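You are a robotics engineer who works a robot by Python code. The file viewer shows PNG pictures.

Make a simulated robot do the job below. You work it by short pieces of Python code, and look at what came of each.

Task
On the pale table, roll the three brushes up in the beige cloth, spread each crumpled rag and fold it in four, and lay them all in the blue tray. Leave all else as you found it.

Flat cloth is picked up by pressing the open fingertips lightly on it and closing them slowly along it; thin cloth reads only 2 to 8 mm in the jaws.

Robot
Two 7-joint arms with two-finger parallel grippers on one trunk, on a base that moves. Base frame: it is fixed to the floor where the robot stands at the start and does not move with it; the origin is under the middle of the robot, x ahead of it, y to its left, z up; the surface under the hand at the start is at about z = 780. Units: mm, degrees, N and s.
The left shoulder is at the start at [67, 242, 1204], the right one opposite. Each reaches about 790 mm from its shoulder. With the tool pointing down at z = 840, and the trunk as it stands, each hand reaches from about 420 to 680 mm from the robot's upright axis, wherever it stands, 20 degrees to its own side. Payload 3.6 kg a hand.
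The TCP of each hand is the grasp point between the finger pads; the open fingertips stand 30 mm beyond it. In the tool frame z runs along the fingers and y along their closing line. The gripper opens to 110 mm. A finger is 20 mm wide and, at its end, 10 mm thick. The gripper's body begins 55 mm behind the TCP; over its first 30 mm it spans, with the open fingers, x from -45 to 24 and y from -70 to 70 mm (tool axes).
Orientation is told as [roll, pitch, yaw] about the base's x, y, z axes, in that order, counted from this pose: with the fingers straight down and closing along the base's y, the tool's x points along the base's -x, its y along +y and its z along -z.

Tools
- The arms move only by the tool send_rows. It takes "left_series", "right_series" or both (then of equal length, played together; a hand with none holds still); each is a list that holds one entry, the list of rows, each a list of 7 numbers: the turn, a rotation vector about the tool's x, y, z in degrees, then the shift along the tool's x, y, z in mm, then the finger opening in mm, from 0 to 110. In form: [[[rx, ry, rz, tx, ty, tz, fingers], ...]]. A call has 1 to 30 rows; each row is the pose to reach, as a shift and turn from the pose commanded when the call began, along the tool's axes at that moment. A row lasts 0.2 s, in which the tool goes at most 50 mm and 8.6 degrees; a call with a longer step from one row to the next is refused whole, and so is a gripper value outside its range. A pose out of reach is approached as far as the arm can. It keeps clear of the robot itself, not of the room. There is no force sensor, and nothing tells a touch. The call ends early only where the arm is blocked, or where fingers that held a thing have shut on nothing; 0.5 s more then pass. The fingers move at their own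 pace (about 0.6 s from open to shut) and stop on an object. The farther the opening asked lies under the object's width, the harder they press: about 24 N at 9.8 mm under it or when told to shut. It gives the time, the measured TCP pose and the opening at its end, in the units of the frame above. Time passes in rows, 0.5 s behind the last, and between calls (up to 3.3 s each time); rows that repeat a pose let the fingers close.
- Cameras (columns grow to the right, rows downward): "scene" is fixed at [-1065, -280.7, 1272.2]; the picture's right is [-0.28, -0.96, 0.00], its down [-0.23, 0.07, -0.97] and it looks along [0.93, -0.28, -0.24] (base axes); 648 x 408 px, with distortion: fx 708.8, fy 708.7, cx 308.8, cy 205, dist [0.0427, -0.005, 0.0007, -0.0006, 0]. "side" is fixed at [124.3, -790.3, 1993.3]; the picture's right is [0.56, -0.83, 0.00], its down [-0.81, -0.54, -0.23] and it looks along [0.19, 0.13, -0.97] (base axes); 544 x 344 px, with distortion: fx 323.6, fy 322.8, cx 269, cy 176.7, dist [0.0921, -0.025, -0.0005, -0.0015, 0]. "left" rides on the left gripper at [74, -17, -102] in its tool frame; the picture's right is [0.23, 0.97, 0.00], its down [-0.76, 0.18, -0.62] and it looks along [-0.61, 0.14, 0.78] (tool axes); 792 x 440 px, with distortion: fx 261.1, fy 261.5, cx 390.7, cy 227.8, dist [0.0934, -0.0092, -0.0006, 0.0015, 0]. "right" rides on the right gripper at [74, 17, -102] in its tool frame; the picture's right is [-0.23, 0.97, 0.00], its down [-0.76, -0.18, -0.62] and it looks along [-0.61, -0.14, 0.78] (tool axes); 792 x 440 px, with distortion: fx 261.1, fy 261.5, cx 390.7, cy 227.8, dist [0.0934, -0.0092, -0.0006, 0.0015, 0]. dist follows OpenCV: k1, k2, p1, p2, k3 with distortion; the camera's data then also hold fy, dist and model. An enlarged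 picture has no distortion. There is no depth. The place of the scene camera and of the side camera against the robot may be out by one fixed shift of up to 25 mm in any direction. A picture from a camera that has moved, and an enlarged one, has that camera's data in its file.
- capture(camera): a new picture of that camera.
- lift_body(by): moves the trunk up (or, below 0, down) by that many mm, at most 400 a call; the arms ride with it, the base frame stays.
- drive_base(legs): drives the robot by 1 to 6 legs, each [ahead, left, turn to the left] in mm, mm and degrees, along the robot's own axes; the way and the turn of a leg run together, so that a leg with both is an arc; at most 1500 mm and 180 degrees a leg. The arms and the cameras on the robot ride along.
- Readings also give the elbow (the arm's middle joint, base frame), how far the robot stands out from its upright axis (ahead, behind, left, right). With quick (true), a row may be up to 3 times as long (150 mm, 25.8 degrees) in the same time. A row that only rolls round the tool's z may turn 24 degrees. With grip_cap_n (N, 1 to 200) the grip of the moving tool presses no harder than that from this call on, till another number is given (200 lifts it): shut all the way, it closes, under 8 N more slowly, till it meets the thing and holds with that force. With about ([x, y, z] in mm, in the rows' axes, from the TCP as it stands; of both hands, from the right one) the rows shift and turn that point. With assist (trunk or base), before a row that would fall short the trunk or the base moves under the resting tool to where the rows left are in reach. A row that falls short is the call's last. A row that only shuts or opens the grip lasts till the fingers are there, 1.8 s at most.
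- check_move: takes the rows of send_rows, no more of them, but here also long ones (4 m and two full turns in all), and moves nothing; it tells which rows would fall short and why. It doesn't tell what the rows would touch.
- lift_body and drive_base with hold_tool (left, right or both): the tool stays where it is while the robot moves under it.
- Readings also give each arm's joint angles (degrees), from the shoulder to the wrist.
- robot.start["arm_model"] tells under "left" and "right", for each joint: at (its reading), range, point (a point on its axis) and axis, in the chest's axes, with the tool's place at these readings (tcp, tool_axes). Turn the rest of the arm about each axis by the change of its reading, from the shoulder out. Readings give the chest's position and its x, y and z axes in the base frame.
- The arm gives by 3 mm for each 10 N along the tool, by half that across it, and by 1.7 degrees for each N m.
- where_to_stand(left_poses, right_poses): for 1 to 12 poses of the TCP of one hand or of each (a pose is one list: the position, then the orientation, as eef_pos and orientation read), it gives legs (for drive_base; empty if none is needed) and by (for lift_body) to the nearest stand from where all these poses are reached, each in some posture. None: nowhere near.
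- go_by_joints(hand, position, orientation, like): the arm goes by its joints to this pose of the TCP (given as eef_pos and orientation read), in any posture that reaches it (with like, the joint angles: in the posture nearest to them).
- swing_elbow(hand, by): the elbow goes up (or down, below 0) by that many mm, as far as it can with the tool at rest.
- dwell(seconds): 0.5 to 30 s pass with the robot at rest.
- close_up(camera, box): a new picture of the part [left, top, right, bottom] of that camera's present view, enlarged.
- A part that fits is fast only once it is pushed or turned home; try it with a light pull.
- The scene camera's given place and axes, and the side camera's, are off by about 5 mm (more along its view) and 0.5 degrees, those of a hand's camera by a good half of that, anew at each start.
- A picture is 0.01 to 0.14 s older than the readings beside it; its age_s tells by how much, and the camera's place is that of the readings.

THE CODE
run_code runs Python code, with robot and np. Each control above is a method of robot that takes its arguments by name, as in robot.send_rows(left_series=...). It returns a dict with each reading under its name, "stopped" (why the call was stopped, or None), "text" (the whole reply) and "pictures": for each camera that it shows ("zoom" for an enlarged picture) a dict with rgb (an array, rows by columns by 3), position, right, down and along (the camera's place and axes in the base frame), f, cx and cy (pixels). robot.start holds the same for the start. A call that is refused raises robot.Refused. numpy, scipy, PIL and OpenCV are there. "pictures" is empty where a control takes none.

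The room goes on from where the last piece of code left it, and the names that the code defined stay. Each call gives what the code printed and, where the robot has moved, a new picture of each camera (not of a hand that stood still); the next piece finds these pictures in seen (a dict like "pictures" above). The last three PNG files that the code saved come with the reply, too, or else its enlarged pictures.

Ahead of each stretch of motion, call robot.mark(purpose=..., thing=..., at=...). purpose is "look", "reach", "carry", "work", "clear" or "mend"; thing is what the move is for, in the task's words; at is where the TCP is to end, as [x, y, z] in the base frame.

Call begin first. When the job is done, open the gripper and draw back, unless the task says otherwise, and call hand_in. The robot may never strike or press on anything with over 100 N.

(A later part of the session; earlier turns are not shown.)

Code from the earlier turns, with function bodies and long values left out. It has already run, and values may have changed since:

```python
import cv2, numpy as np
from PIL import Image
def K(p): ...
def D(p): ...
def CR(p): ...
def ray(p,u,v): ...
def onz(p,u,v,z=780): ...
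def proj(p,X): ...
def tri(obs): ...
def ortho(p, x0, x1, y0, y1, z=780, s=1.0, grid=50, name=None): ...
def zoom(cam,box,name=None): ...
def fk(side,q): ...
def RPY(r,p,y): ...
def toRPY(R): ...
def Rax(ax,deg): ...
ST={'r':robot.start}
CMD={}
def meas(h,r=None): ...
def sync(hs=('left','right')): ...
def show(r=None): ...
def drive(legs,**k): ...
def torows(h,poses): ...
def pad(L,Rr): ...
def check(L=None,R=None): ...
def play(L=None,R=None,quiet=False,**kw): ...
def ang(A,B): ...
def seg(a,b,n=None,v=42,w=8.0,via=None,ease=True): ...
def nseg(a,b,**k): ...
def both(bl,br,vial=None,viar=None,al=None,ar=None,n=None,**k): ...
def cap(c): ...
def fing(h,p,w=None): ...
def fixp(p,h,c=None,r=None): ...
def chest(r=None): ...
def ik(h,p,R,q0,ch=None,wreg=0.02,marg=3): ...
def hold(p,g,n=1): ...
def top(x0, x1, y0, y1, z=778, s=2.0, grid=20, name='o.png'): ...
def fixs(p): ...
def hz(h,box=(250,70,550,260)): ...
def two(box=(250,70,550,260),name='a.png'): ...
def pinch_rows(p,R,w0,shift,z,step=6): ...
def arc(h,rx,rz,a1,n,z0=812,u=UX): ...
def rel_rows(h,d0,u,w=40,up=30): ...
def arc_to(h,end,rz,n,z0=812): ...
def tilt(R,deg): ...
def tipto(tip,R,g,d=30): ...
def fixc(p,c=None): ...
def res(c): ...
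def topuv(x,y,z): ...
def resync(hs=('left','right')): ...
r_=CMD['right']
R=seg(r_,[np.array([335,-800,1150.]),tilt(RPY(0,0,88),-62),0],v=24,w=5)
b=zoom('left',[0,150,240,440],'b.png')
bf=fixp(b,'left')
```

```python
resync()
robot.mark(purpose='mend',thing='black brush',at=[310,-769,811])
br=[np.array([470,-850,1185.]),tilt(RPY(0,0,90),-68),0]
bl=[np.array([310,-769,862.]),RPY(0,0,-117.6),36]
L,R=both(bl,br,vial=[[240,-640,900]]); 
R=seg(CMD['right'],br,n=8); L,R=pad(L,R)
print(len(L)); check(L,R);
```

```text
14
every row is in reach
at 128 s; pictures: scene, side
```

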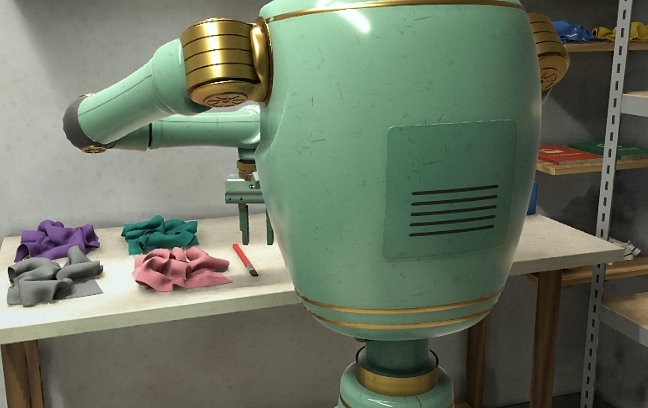

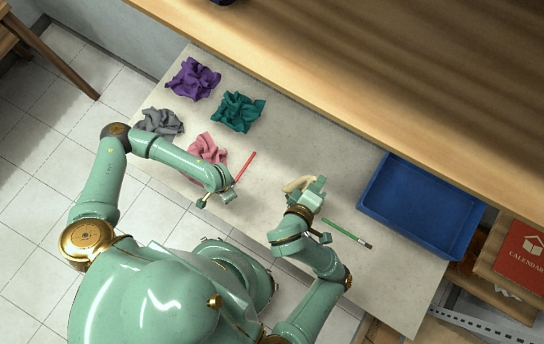

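```python
play(L,R); top(140,680,-1000,-560,z=783,s=1.6,grid=20); z=hz('left',(250,30,550,270)); Image.fromarray(z['rgb']).save('a.png')
```

```text
t 131.7 stopped None base [-140.1, -682.2, 1.9] chest [-93.8, -685.0, 1206.6]
  left [310.1, -767.9, 863.1] [0.0, 0.2, -117.8] w 35.9 q [71.3, -7.5, -83.4, 67.5, 96.7, -108.1, -11.2] elb [196.0, -502.9, 1073.0] cmd [ 310. -769.  862.]
  right [469.7, -850.1, 1185.9] [-68.1, -1.6, 91.2] w 1.9 q [52.5, 3.4, -13.7, 115.5, 140.7, 112.7, 68.6] elb [173.9, -930.0, 1003.9] cmd [ 470. -850. 1185.]
at 132 s; pictures: scene, right, left, side, o.png, a.png
```

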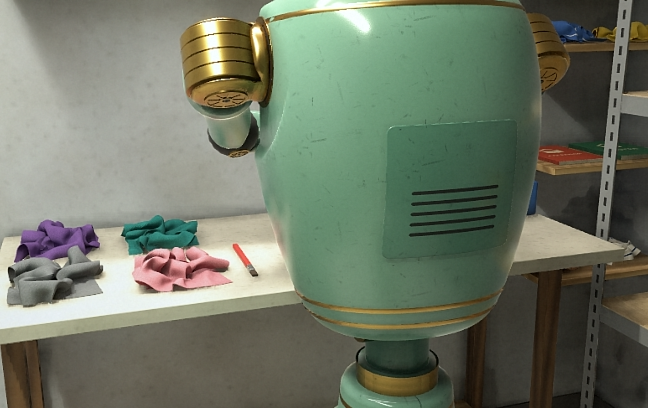

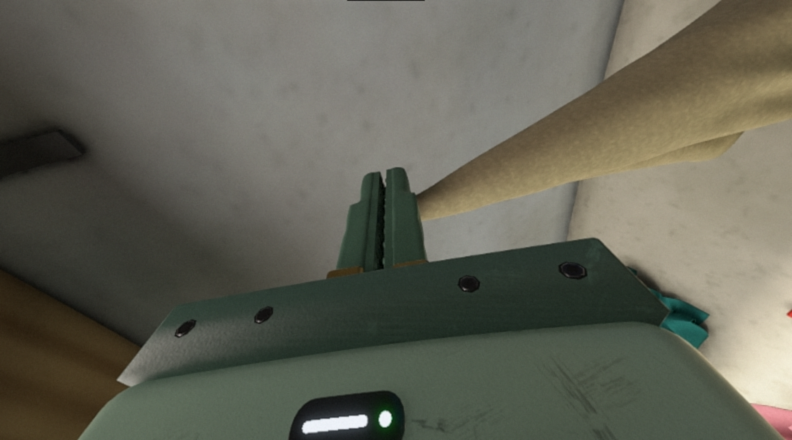

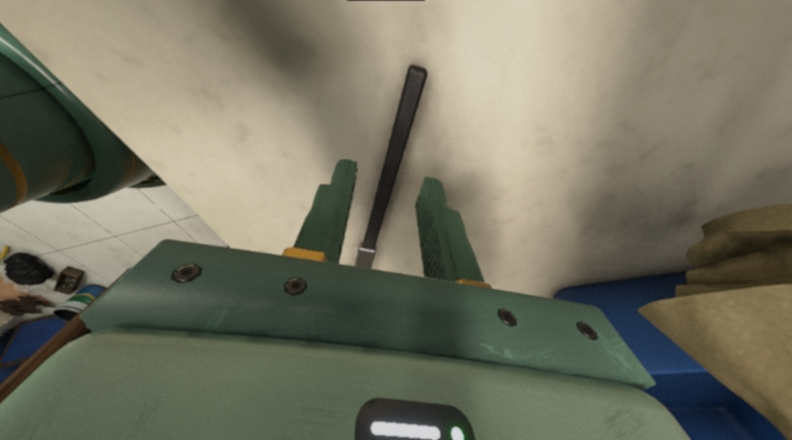

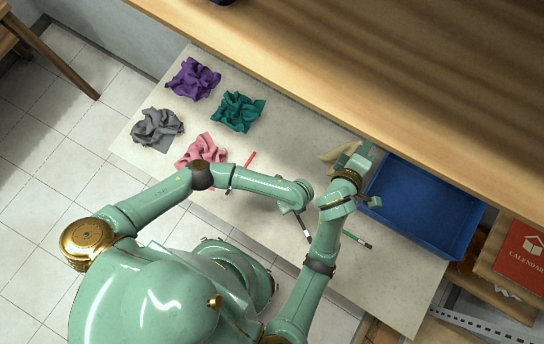

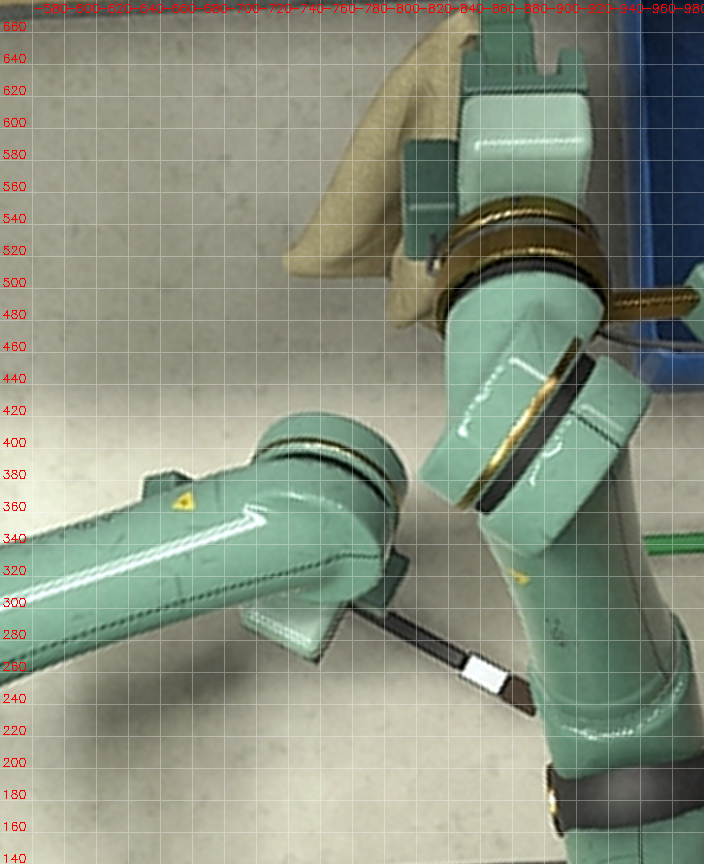

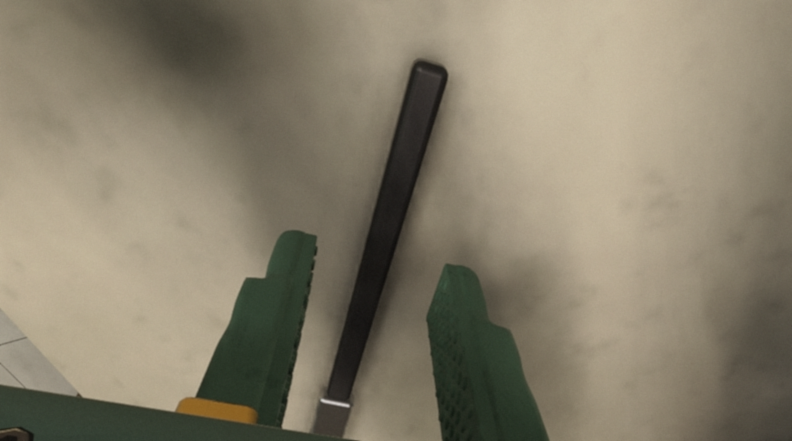

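```python
a,b=onz(z,431,63,786),onz(z,339,400,786); d=a-b; yw=np.degrees(np.arctan2(-d[0],d[1])); c=a-d/np.linalg.norm(d)*52
print(a,b,yw,c)
g=[np.array([c[0],c[1],811.5]),RPY(0,0,-90+yw),32]
L=seg(CMD['left'],g,n=3)+hold(g,18)+hold(g,0,2)
play(L,quiet=True); print(ST['r']['left_grip_width'],ST['r']['left_eef_pos'])
assert ST['r']['left_grip_width']>7
g=CMD['left']; pl=[np.array([358,-510,812.]),RPY(0,0,-179),0]
L=seg(g,pl,via=[g[0]+[0,0,70],pl[0]+[0,0,80]])+hold(pl,19)
L+=seg(L[-1],[np.array([350,-530,880.]),RPY(0,0,-160),24],via=[pl[0]+[0,0,40]],n=3)
check(L); play(L); top(140,680,-1000,-400,z=783,s=1.6,grid=20);
```

```text
[ 340.29324197 -724.27429718  786.        ] [ 270.41473945 -851.96915919  786.        ] -28.688816386156343 [ 315.33052354 -769.89077105  786.        ]
11.1 [314.8, -769.5, 812.6]
every row is in reach
t 141.2 stopped None base [-140.1, -682.2, 1.9] chest [-93.7, -684.8, 1206.8]
  left [349.3, -528.9, 880.8] [0.0, 0.4, -159.9] w 25.1 q [68.5, 29.9, -73.6, 92.3, 101.3, -111.9, -66.9] elb [166.0, -303.0, 1073.9] cmd [ 350. -530.  880.]
  right [469.5, -849.6, 1186.1] [-68.1, -1.6, 91.2] w 1.9 q [52.5, 3.4, -13.8, 115.5, 140.7, 112.8, 68.6] elb [173.9, -930.0, 1003.9] cmd [ 470. -850. 1185.]
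at 141 s; pictures: scene, left, side, o.png
```

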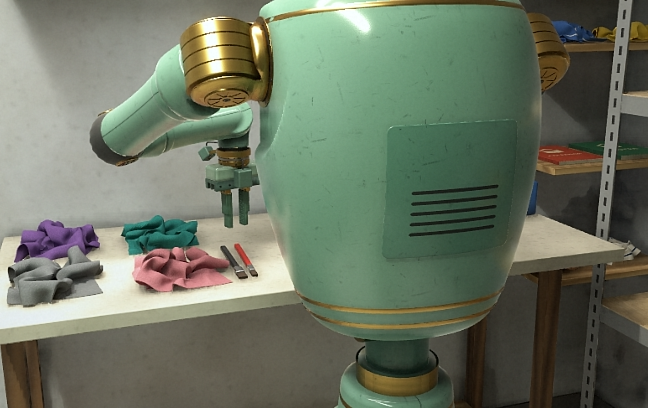

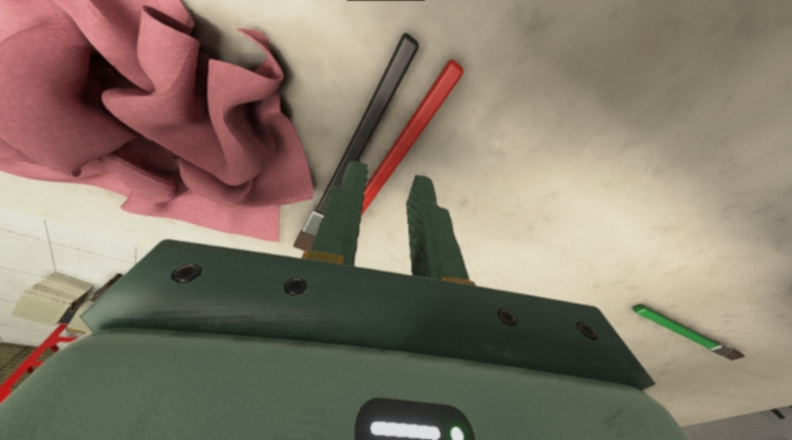

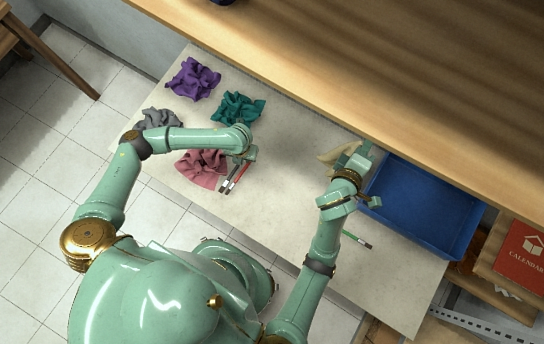

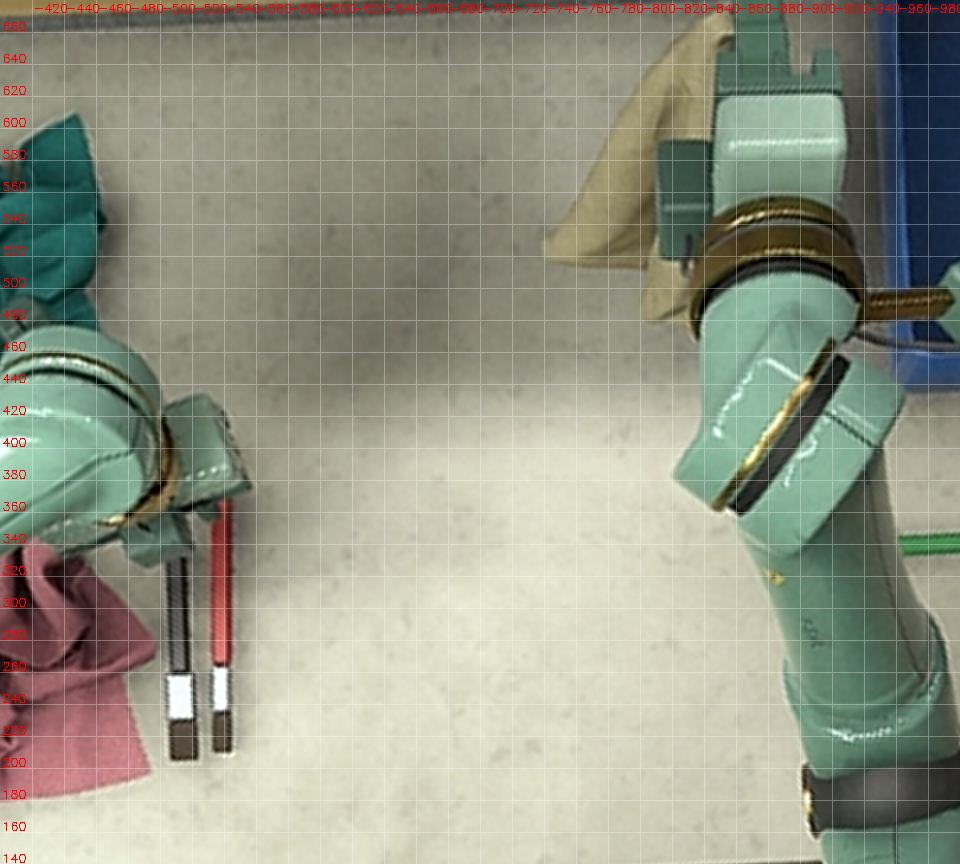

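```python
resync()
robot.mark(purpose='mend',thing='beige cloth',at=[390,-640,900])
br=[np.array([375,-850,1190.]),tilt(RPY(0,0,90),-68),0]
bl=[np.array([385,-630,900.]),Rax([1,0,0],-45)@RPY(0,0,-90),50]
L,R=both(bl,br)
print(len(L),bl[1][:,2]); check(L,R);
```

```text
12 [ 0.         -0.70710678 -0.70710678]
every row is in reach
at 142 s; pictures: scene, side
```

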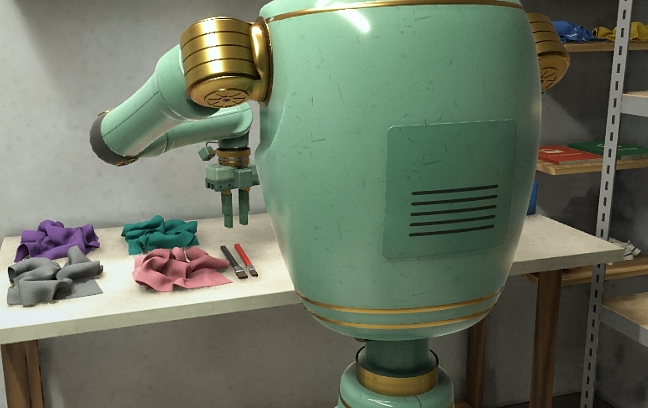

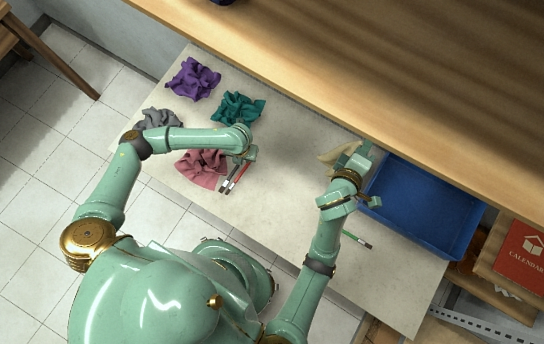

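```python
play(L,R); robot.dwell(seconds=1.0); top(250,600,-950,-560,z=783,s=2,grid=20); z=hz('left',(200,20,600,300)); Image.fromarray(z['rgb']).save('a.png')
```

```text
t 144.4 stopped None base [-140.1, -682.2, 1.9] chest [-93.8, -685.0, 1206.5]
  left [385.0, -629.8, 900.4] [-0.4, -45.1, -89.6] w 48.9 q [58.7, 25.4, -58.6, 79.2, 111.7, -77.4, -33.9] elb [151.0, -323.9, 1033.2] cmd [ 385. -630.  900.]
  right [374.7, -850.4, 1190.5] [-68.1, -1.6, 91.2] w 1.9 q [51.0, 12.8, -21.4, 136.0, 128.9, 139.1, 63.8] elb [166.0, -977.0, 1001.0] cmd [ 375. -850. 1190.]
at 147 s; pictures: scene, right, left, side, o.png, a.png
```

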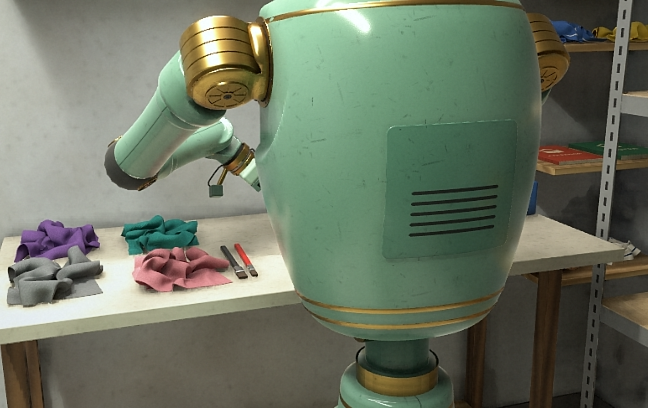

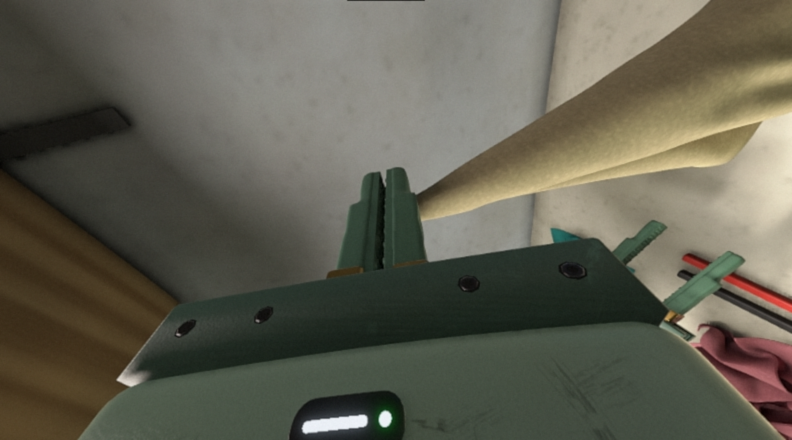

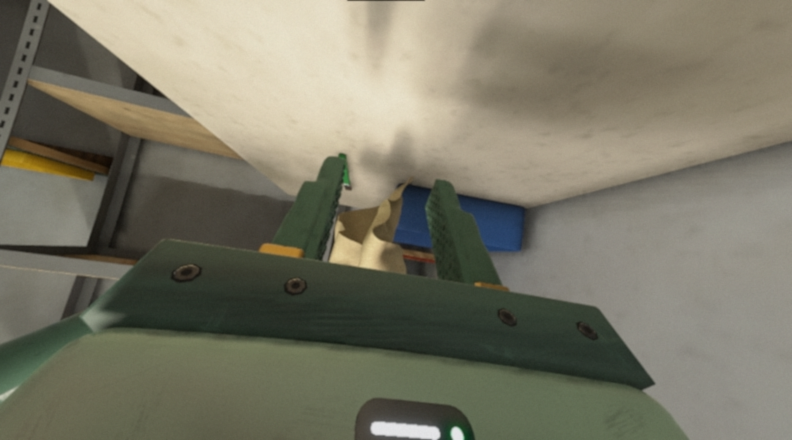

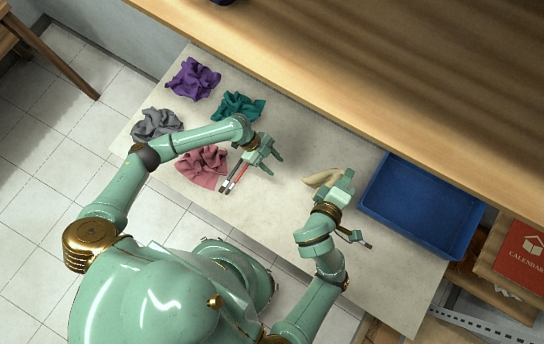

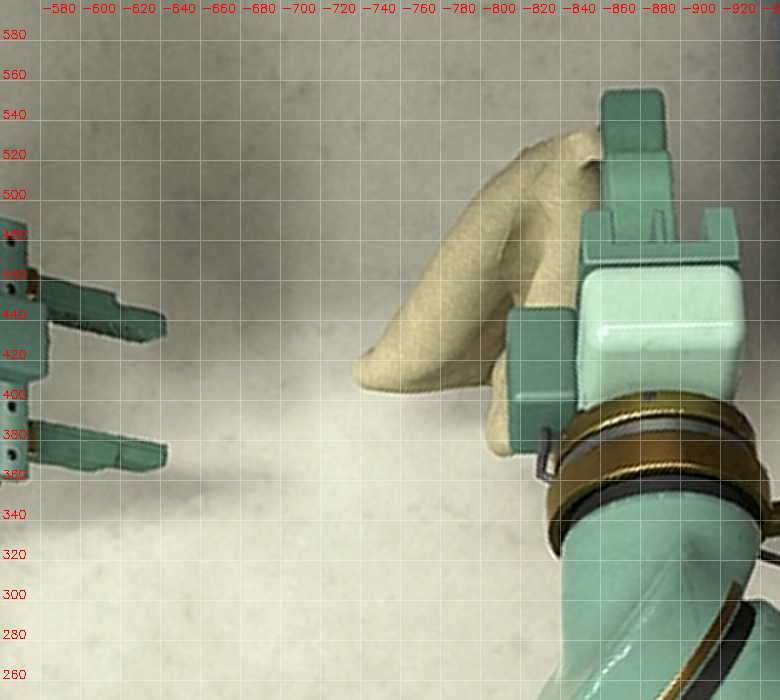

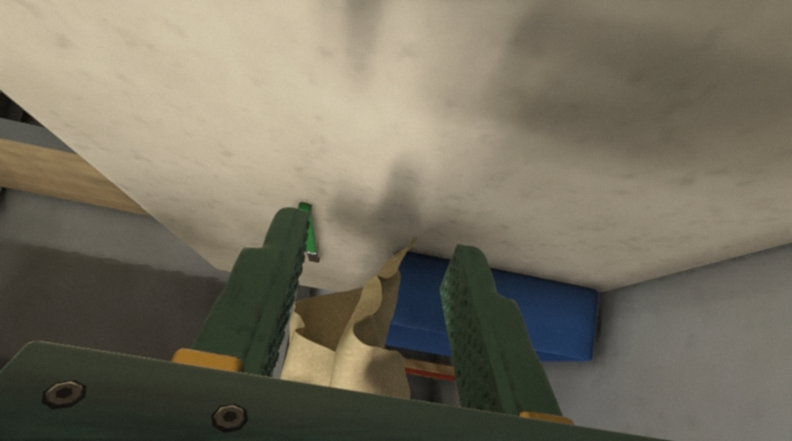

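```python
z=hz('left',(315,165,425,275)); zr=hz('right',(640,60,792,200)); top(330,560,-900,-700,z=783,s=3.5,grid=20)
Image.fromarray(np.hstack([z['rgb'][:440][::-1,::-1],zr['rgb'][:440]])).save('a.png'); print(z['rgb'].shape)
print(tri([(fixp(seen['right'],'right'),760,123),(ST['top'],*topuv(412,-737,783))]))
print(tri([(fixp(seen['right'],'right'),728,163),(ST['top'],*topuv(415,-737,783))]))
```

```text
(441, 792, 3)
(array([ 406.64243473, -739.60214343,  821.5162027 ]), [3.9, 3.9])
(array([ 387.01748506, -742.0846902 ,  896.9497868 ]), [0.2, 0.2])
at 150 s; pictures: o.png, a.png
```

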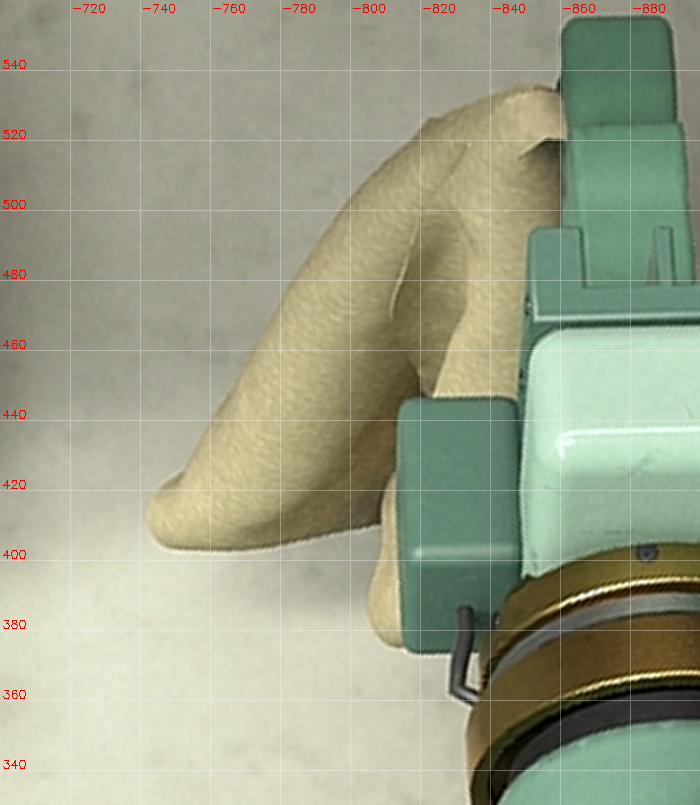

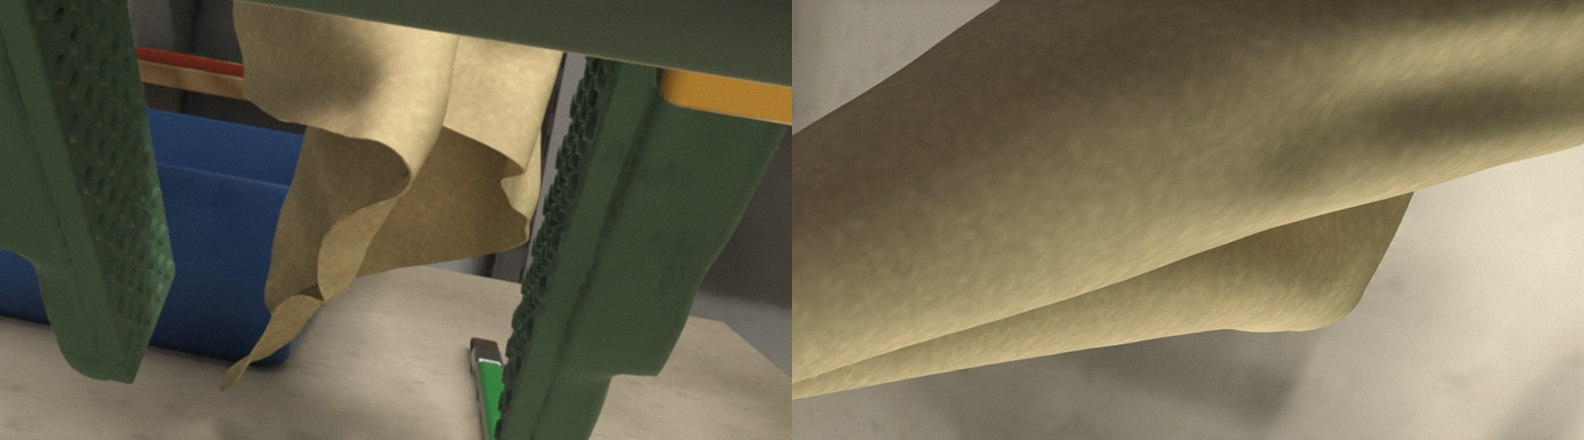

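```python
resync()
a=[np.array([465,-665,1170.]),tilt(RPY(0,0,90),-62),0]; b=[np.array([205,-895,838.]),tilt(RPY(0,0,90),-8),0]
R1_=seg(CMD['right'],a,v=32); R2_=seg(a,b,via=[[330,-790,985]],v=36)
L=seg(CMD['left'],[np.array([300,-480,915.]),RPY(0,0,-88),40],n=8)
check(L,R1_+R2_); print(len(R1_),len(R2_))
```

```text
every row is in reach
8 15
at 152 s; pictures: scene, side
```

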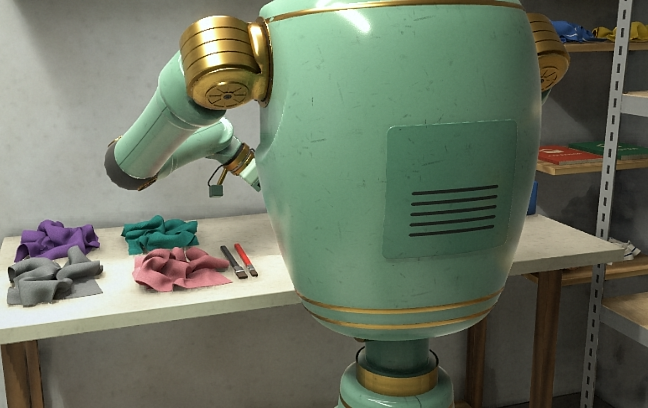

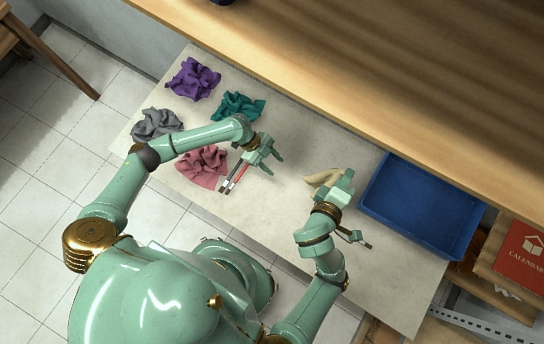

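```python
play(L,R1_+R2_); top(140,620,-960,-520,z=785,s=2,grid=20);
```

```text
t 157.4 stopped None base [-140.1, -682.2, 1.9] chest [-93.9, -684.9, 1206.9]
  left [300.5, -479.8, 914.3] [0.2, -0.2, -88.4] w 38.9 q [74.8, 44.1, -79.9, 109.0, 107.5, -108.6, 8.1] elb [138.0, -238.8, 1115.1] cmd [ 300. -480.  915.]
  right [203.4, -894.2, 838.3] [-7.9, -0.2, 89.9] w 1.9 q [5.5, 23.9, -19.8, 130.9, 141.8, 145.3, 66.3] elb [-45.9, -1043.1, 915.2] cmd [ 205. -895.  838.]
at 157 s; pictures: scene, right, left, side, o.png
```

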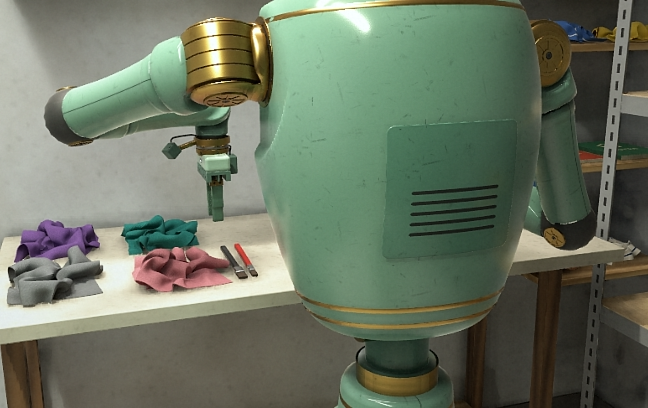

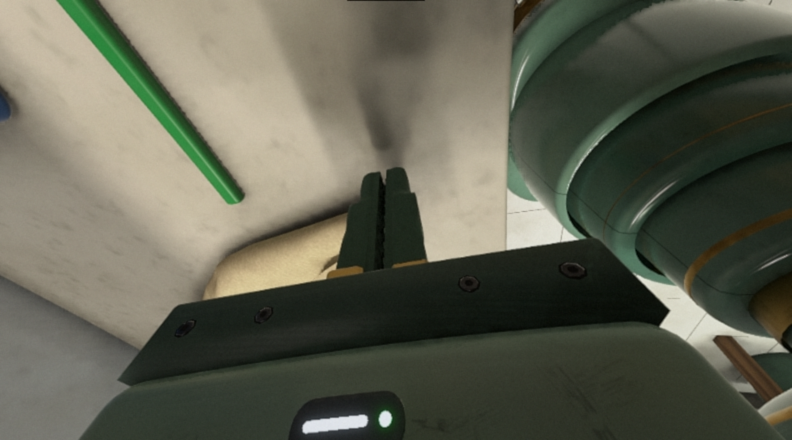

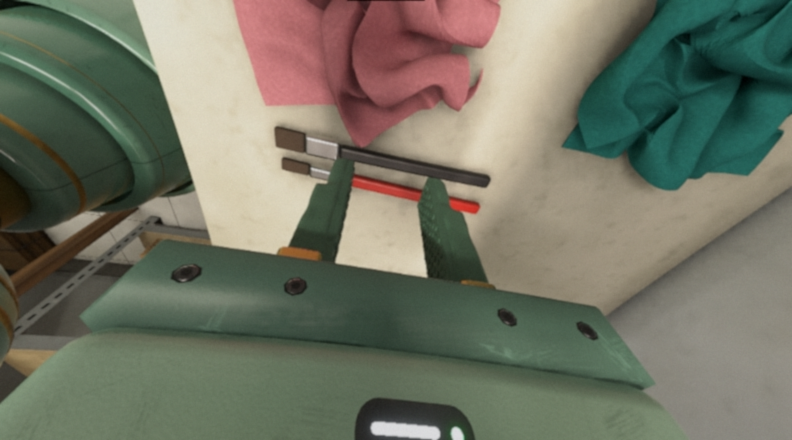

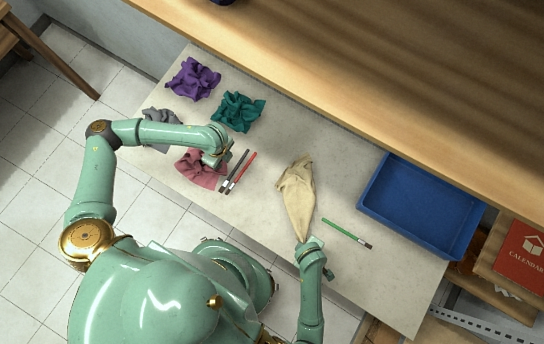

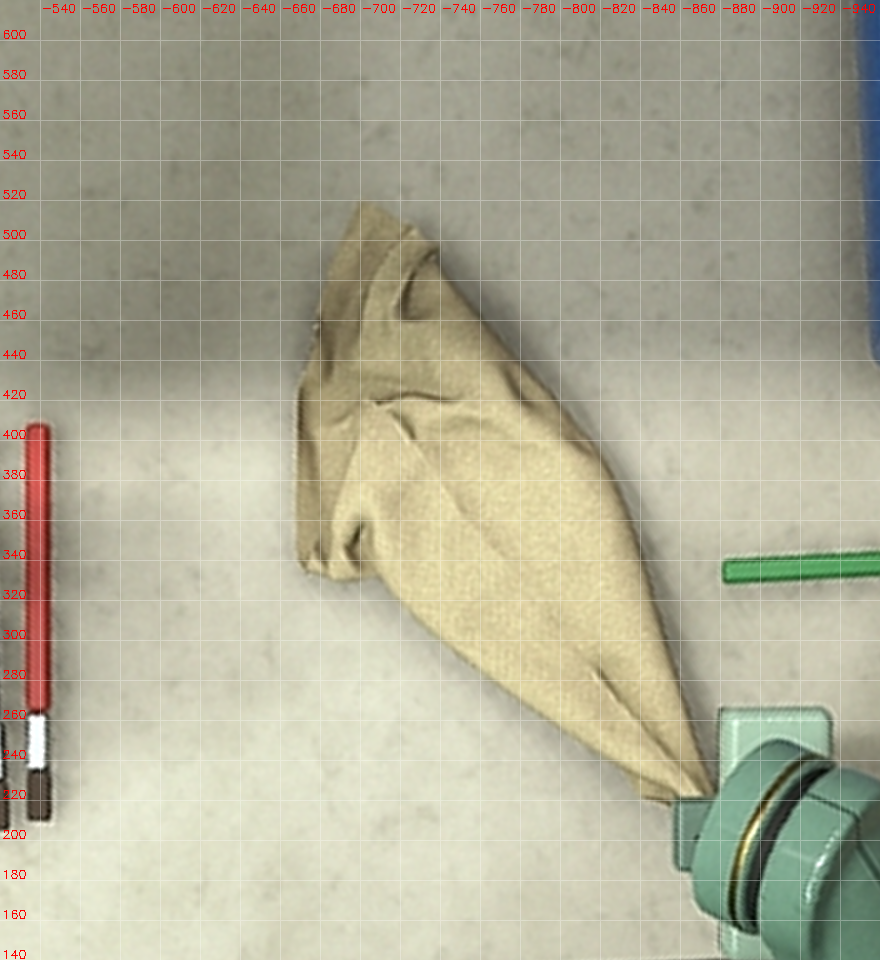

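```python
p=top(300,540,-850,-640,z=795,s=4,grid=0)
im=np.array(Image.open('o.png')).astype(np.float32)
g=cv2.GaussianBlur(im,(0,0),1.5); g2=cv2.GaussianBlur(im,(0,0),12)
e=np.clip(150+(g-g2)*4+(g2-150)*0.4,0,255).astype(np.uint8)
Image.fromarray(np.hstack([im.astype(np.uint8),e])).save('o.png')
```

```text
at 157 s; pictures: o.png
```

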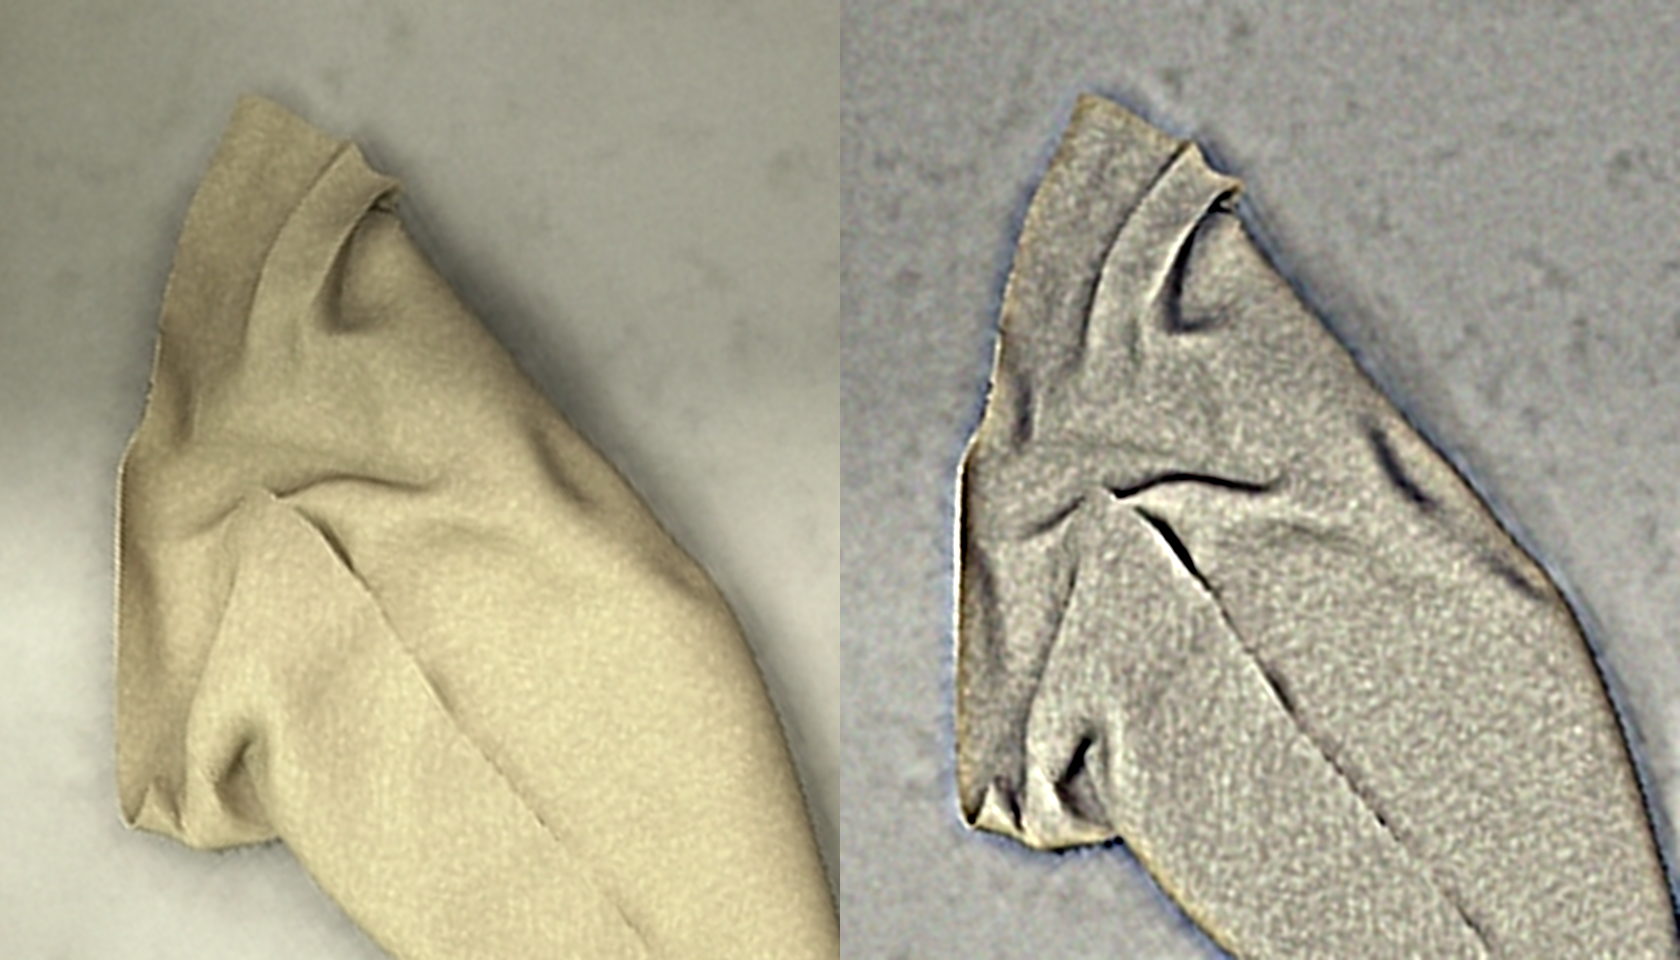

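```python
resync()
L=seg(CMD['left'],[np.array([396,-708,862.]),RPY(0,0,-80),34],via=[[350,-620,910]])
play(L); z=hz('left',(280,90,520,260)); Image.fromarray(z['rgb']).save('a.png')
```

```text
t 159.4 stopped None base [-140.1, -682.2, 1.9] chest [-94.0, -685.0, 1206.9]
  left [396.1, -707.7, 861.8] [0.0, 0.1, -80.1] w 32.9 q [75.8, -5.6, -82.1, 50.6, 98.2, -101.0, 5.3] elb [206.9, -493.1, 1094.9] cmd [ 396. -708.  862.]
  right [203.8, -894.2, 839.0] [-7.9, -0.1, 89.9] w 1.9 q [5.8, 24.0, -19.9, 130.9, 141.8, 145.6, 66.3] elb [-44.1, -1043.0, 914.9] cmd [ 203.4 -894.2  838.3]
at 159 s; pictures: scene, left, side, a.png
```

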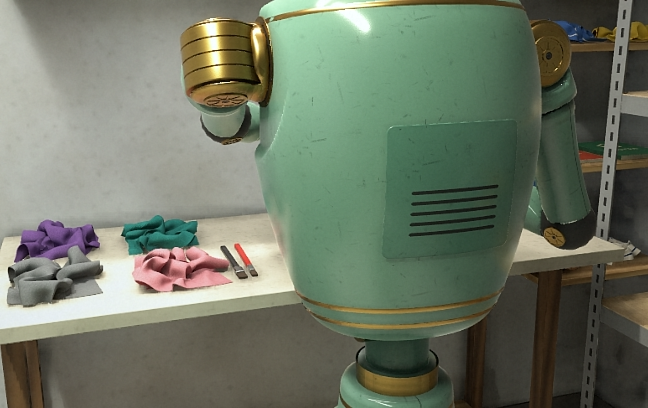

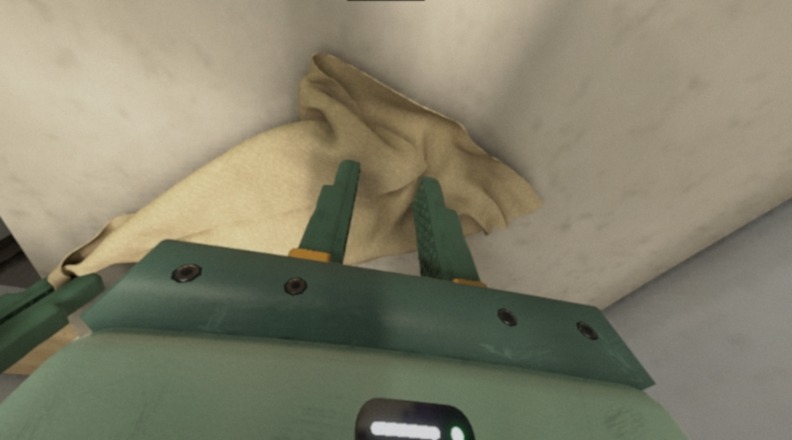

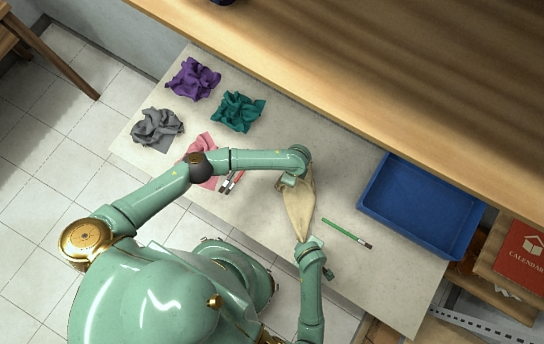

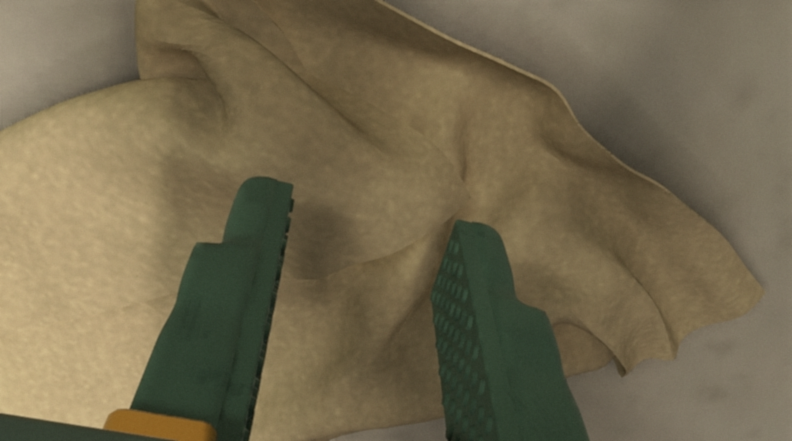

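```python
print(tri([(z,466,192),(p,*proj(p,[[417,-705.5,795]])[0])]))
print(tri([(z,762,291),(p,*proj(p,[[516.5,-700.5,795]])[0])]))
print(tri([(z,298,279),(p,*proj(p,[[378,-741,795]])[0])]))
```

```text
(array([ 421.63906978, -704.51451016,  788.69517203]), [3.0, 3.0])
(array([ 519.5519853 , -698.82743003,  788.95821007]), [1.5, 1.5])
(array([ 384.56971289, -741.77811282,  796.09405153]), [6.7, 6.7])
at 159 s; pictures: none, as the robot has not moved
```

```python
g=[np.array([398,-708.5,817.]),RPY(0,0,-80),34]
L=seg(CMD['left'],[g[0]+[0,0,6],g[1],34],n=2)+[g,g]
play(L); z=hz('left',(280,90,520,260)); Image.fromarray(z['rgb']).save('a.png')
```

```text
t 160.3 stopped None base [-140.1, -682.2, 1.9] chest [-94.0, -685.0, 1206.8]
  left [397.8, -708.0, 816.8] [0.0, 0.0, -80.1] w 32.9 q [71.9, -9.4, -82.5, 40.8, 92.7, -93.8, -2.7] elb [195.0, -513.0, 1077.0] cmd [ 398.  -708.5  817. ]
  right [203.8, -894.3, 839.0] [-7.9, -0.1, 89.9] w 1.9 q [5.8, 24.0, -19.9, 130.9, 141.8, 145.6, 66.3] elb [-44.1, -1043.0, 914.9] cmd [ 203.4 -894.2  838.3]
at 160 s; pictures: scene, left, side, a.png
```

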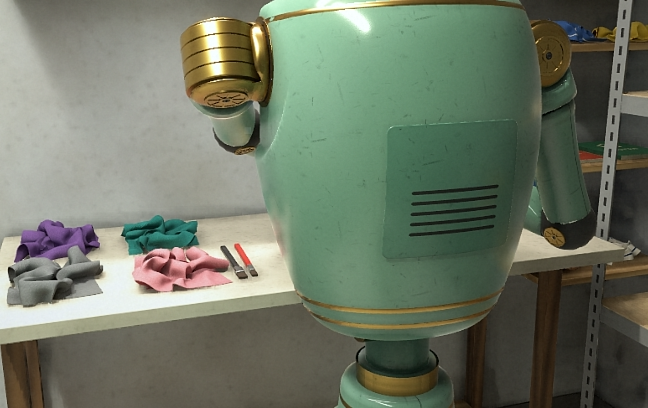

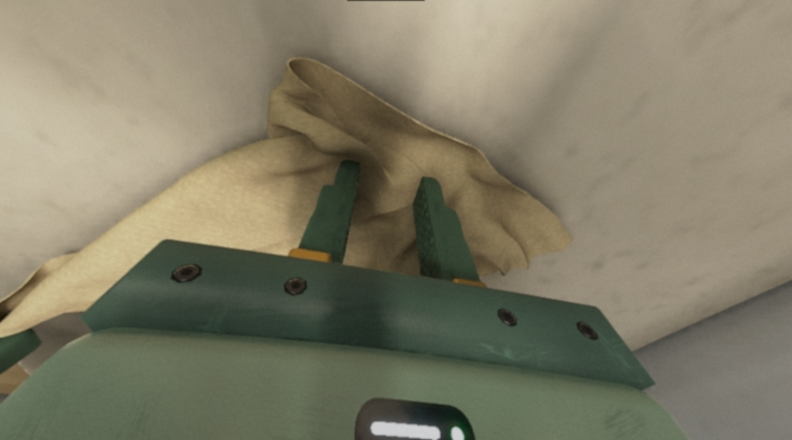

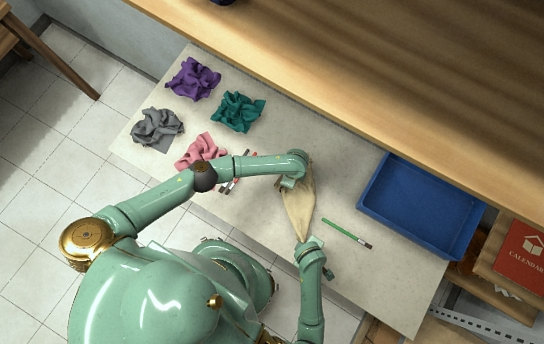

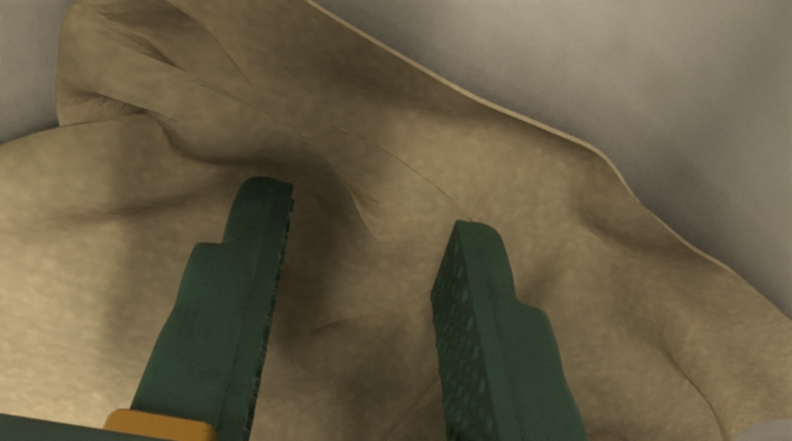

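```python
l=CMD['left']; u=np.array([np.cos(np.radians(10)),np.sin(np.radians(10)),0])
L=[[np.array([398,-708.5,815.5]),l[1],34]]+pinch_rows(l[0],l[1],34,-8*u,815.5)
L+=seg(L[-1],[np.array([385,-690,860.]),l[1],0],n=3)
play(L); z=hz('left',(240,40,560,270)); Image.fromarray(z['rgb']).save('a.png'); top(140,620,-960,-520,z=785,s=2,grid=20);
```

```text
t 163.2 stopped None base [-140.1, -682.2, 1.9] chest [-93.9, -685.2, 1206.8]
  left [385.5, -690.4, 860.1] [0.1, 0.0, -80.0] w 0.0 q [74.4, -0.4, -81.7, 59.2, 97.9, -102.7, 9.1] elb [207.0, -465.1, 1086.0] cmd [ 385. -690.  860.]
  right [203.8, -894.4, 838.8] [-7.9, -0.1, 89.9] w 1.9 q [5.8, 24.0, -19.9, 130.9, 141.8, 145.5, 66.3] elb [-45.1, -1043.1, 915.0] cmd [ 203.4 -894.2  838.3]
at 163 s; pictures: scene, left, side, a.png, o.png
```

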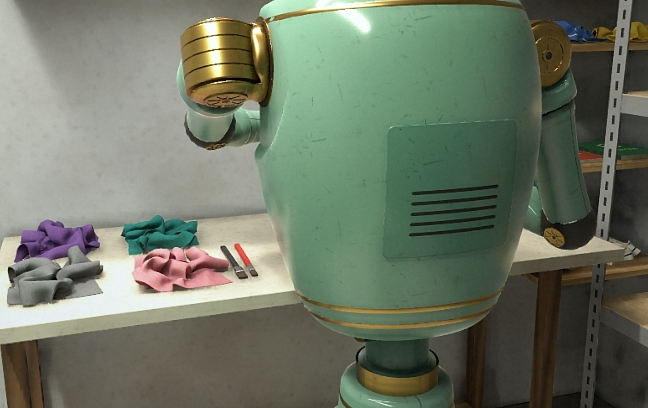

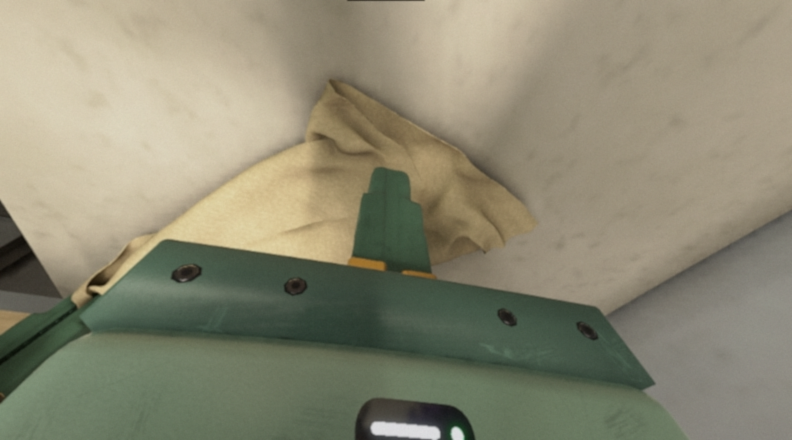

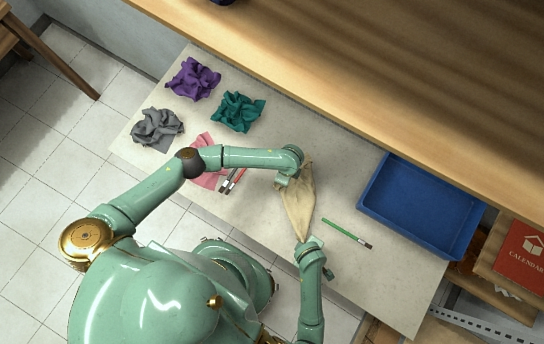

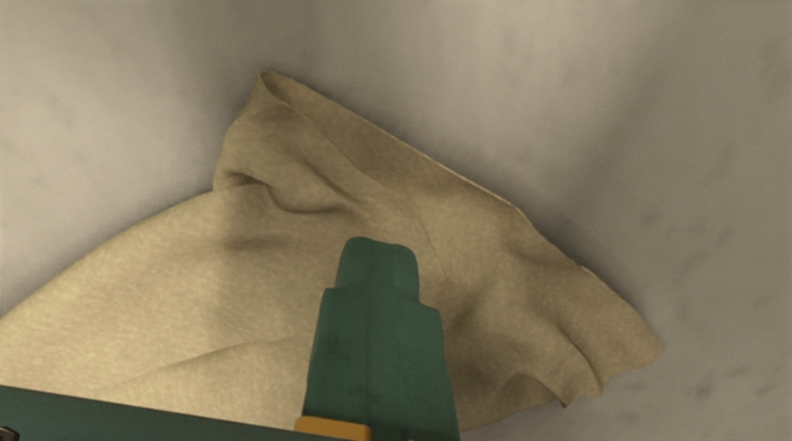

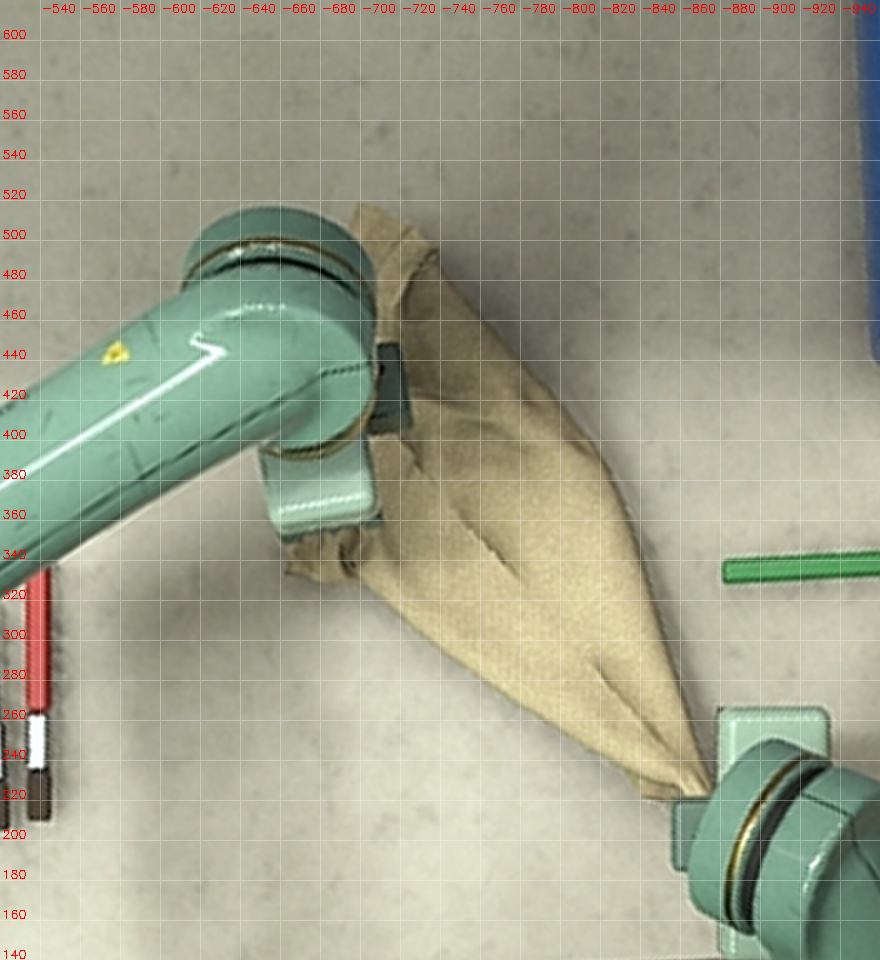

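```python
g=[np.array([398,-708.5,812.]),RPY(0,0,-80),34]
L=seg(CMD['left'],[g[0]+[0,0,10],g[1],34],via=[g[0]+[0,0,35]],n=3); L[1][2]=34; L+=[g,g]
play(L,quiet=True); print(ST['r']['left_eef_pos'])
zc_=ST['r']['left_eef_pos'][2]; zp=min(812.5,zc_-1.5)
L=pinch_rows(g[0],g[1],34,-8*u,zp)
play(L); z=hz('left',(280,90,520,260)); Image.fromarray(z['rgb']).save('a.png')
```

```text
[398.5, -708.5, 814.0]
t 166.0 stopped None base [-140.1, -682.2, 1.9] chest [-94.3, -685.0, 1207.1]
  left [391.1, -710.0, 813.9] [0.2, 0.1, -80.0] w 3.0 q [70.8, -8.6, -81.8, 43.5, 91.3, -94.7, -0.5] elb [194.0, -508.9, 1071.9] cmd [ 390.1 -709.9  812.5]
  right [203.7, -894.6, 838.9] [-7.9, -0.1, 89.9] w 1.9 q [5.8, 24.0, -19.9, 130.9, 141.8, 145.5, 66.3] elb [-44.0, -1043.0, 915.0] cmd [ 203.4 -894.2  838.3]
at 166 s; pictures: scene, left, side, a.png
```

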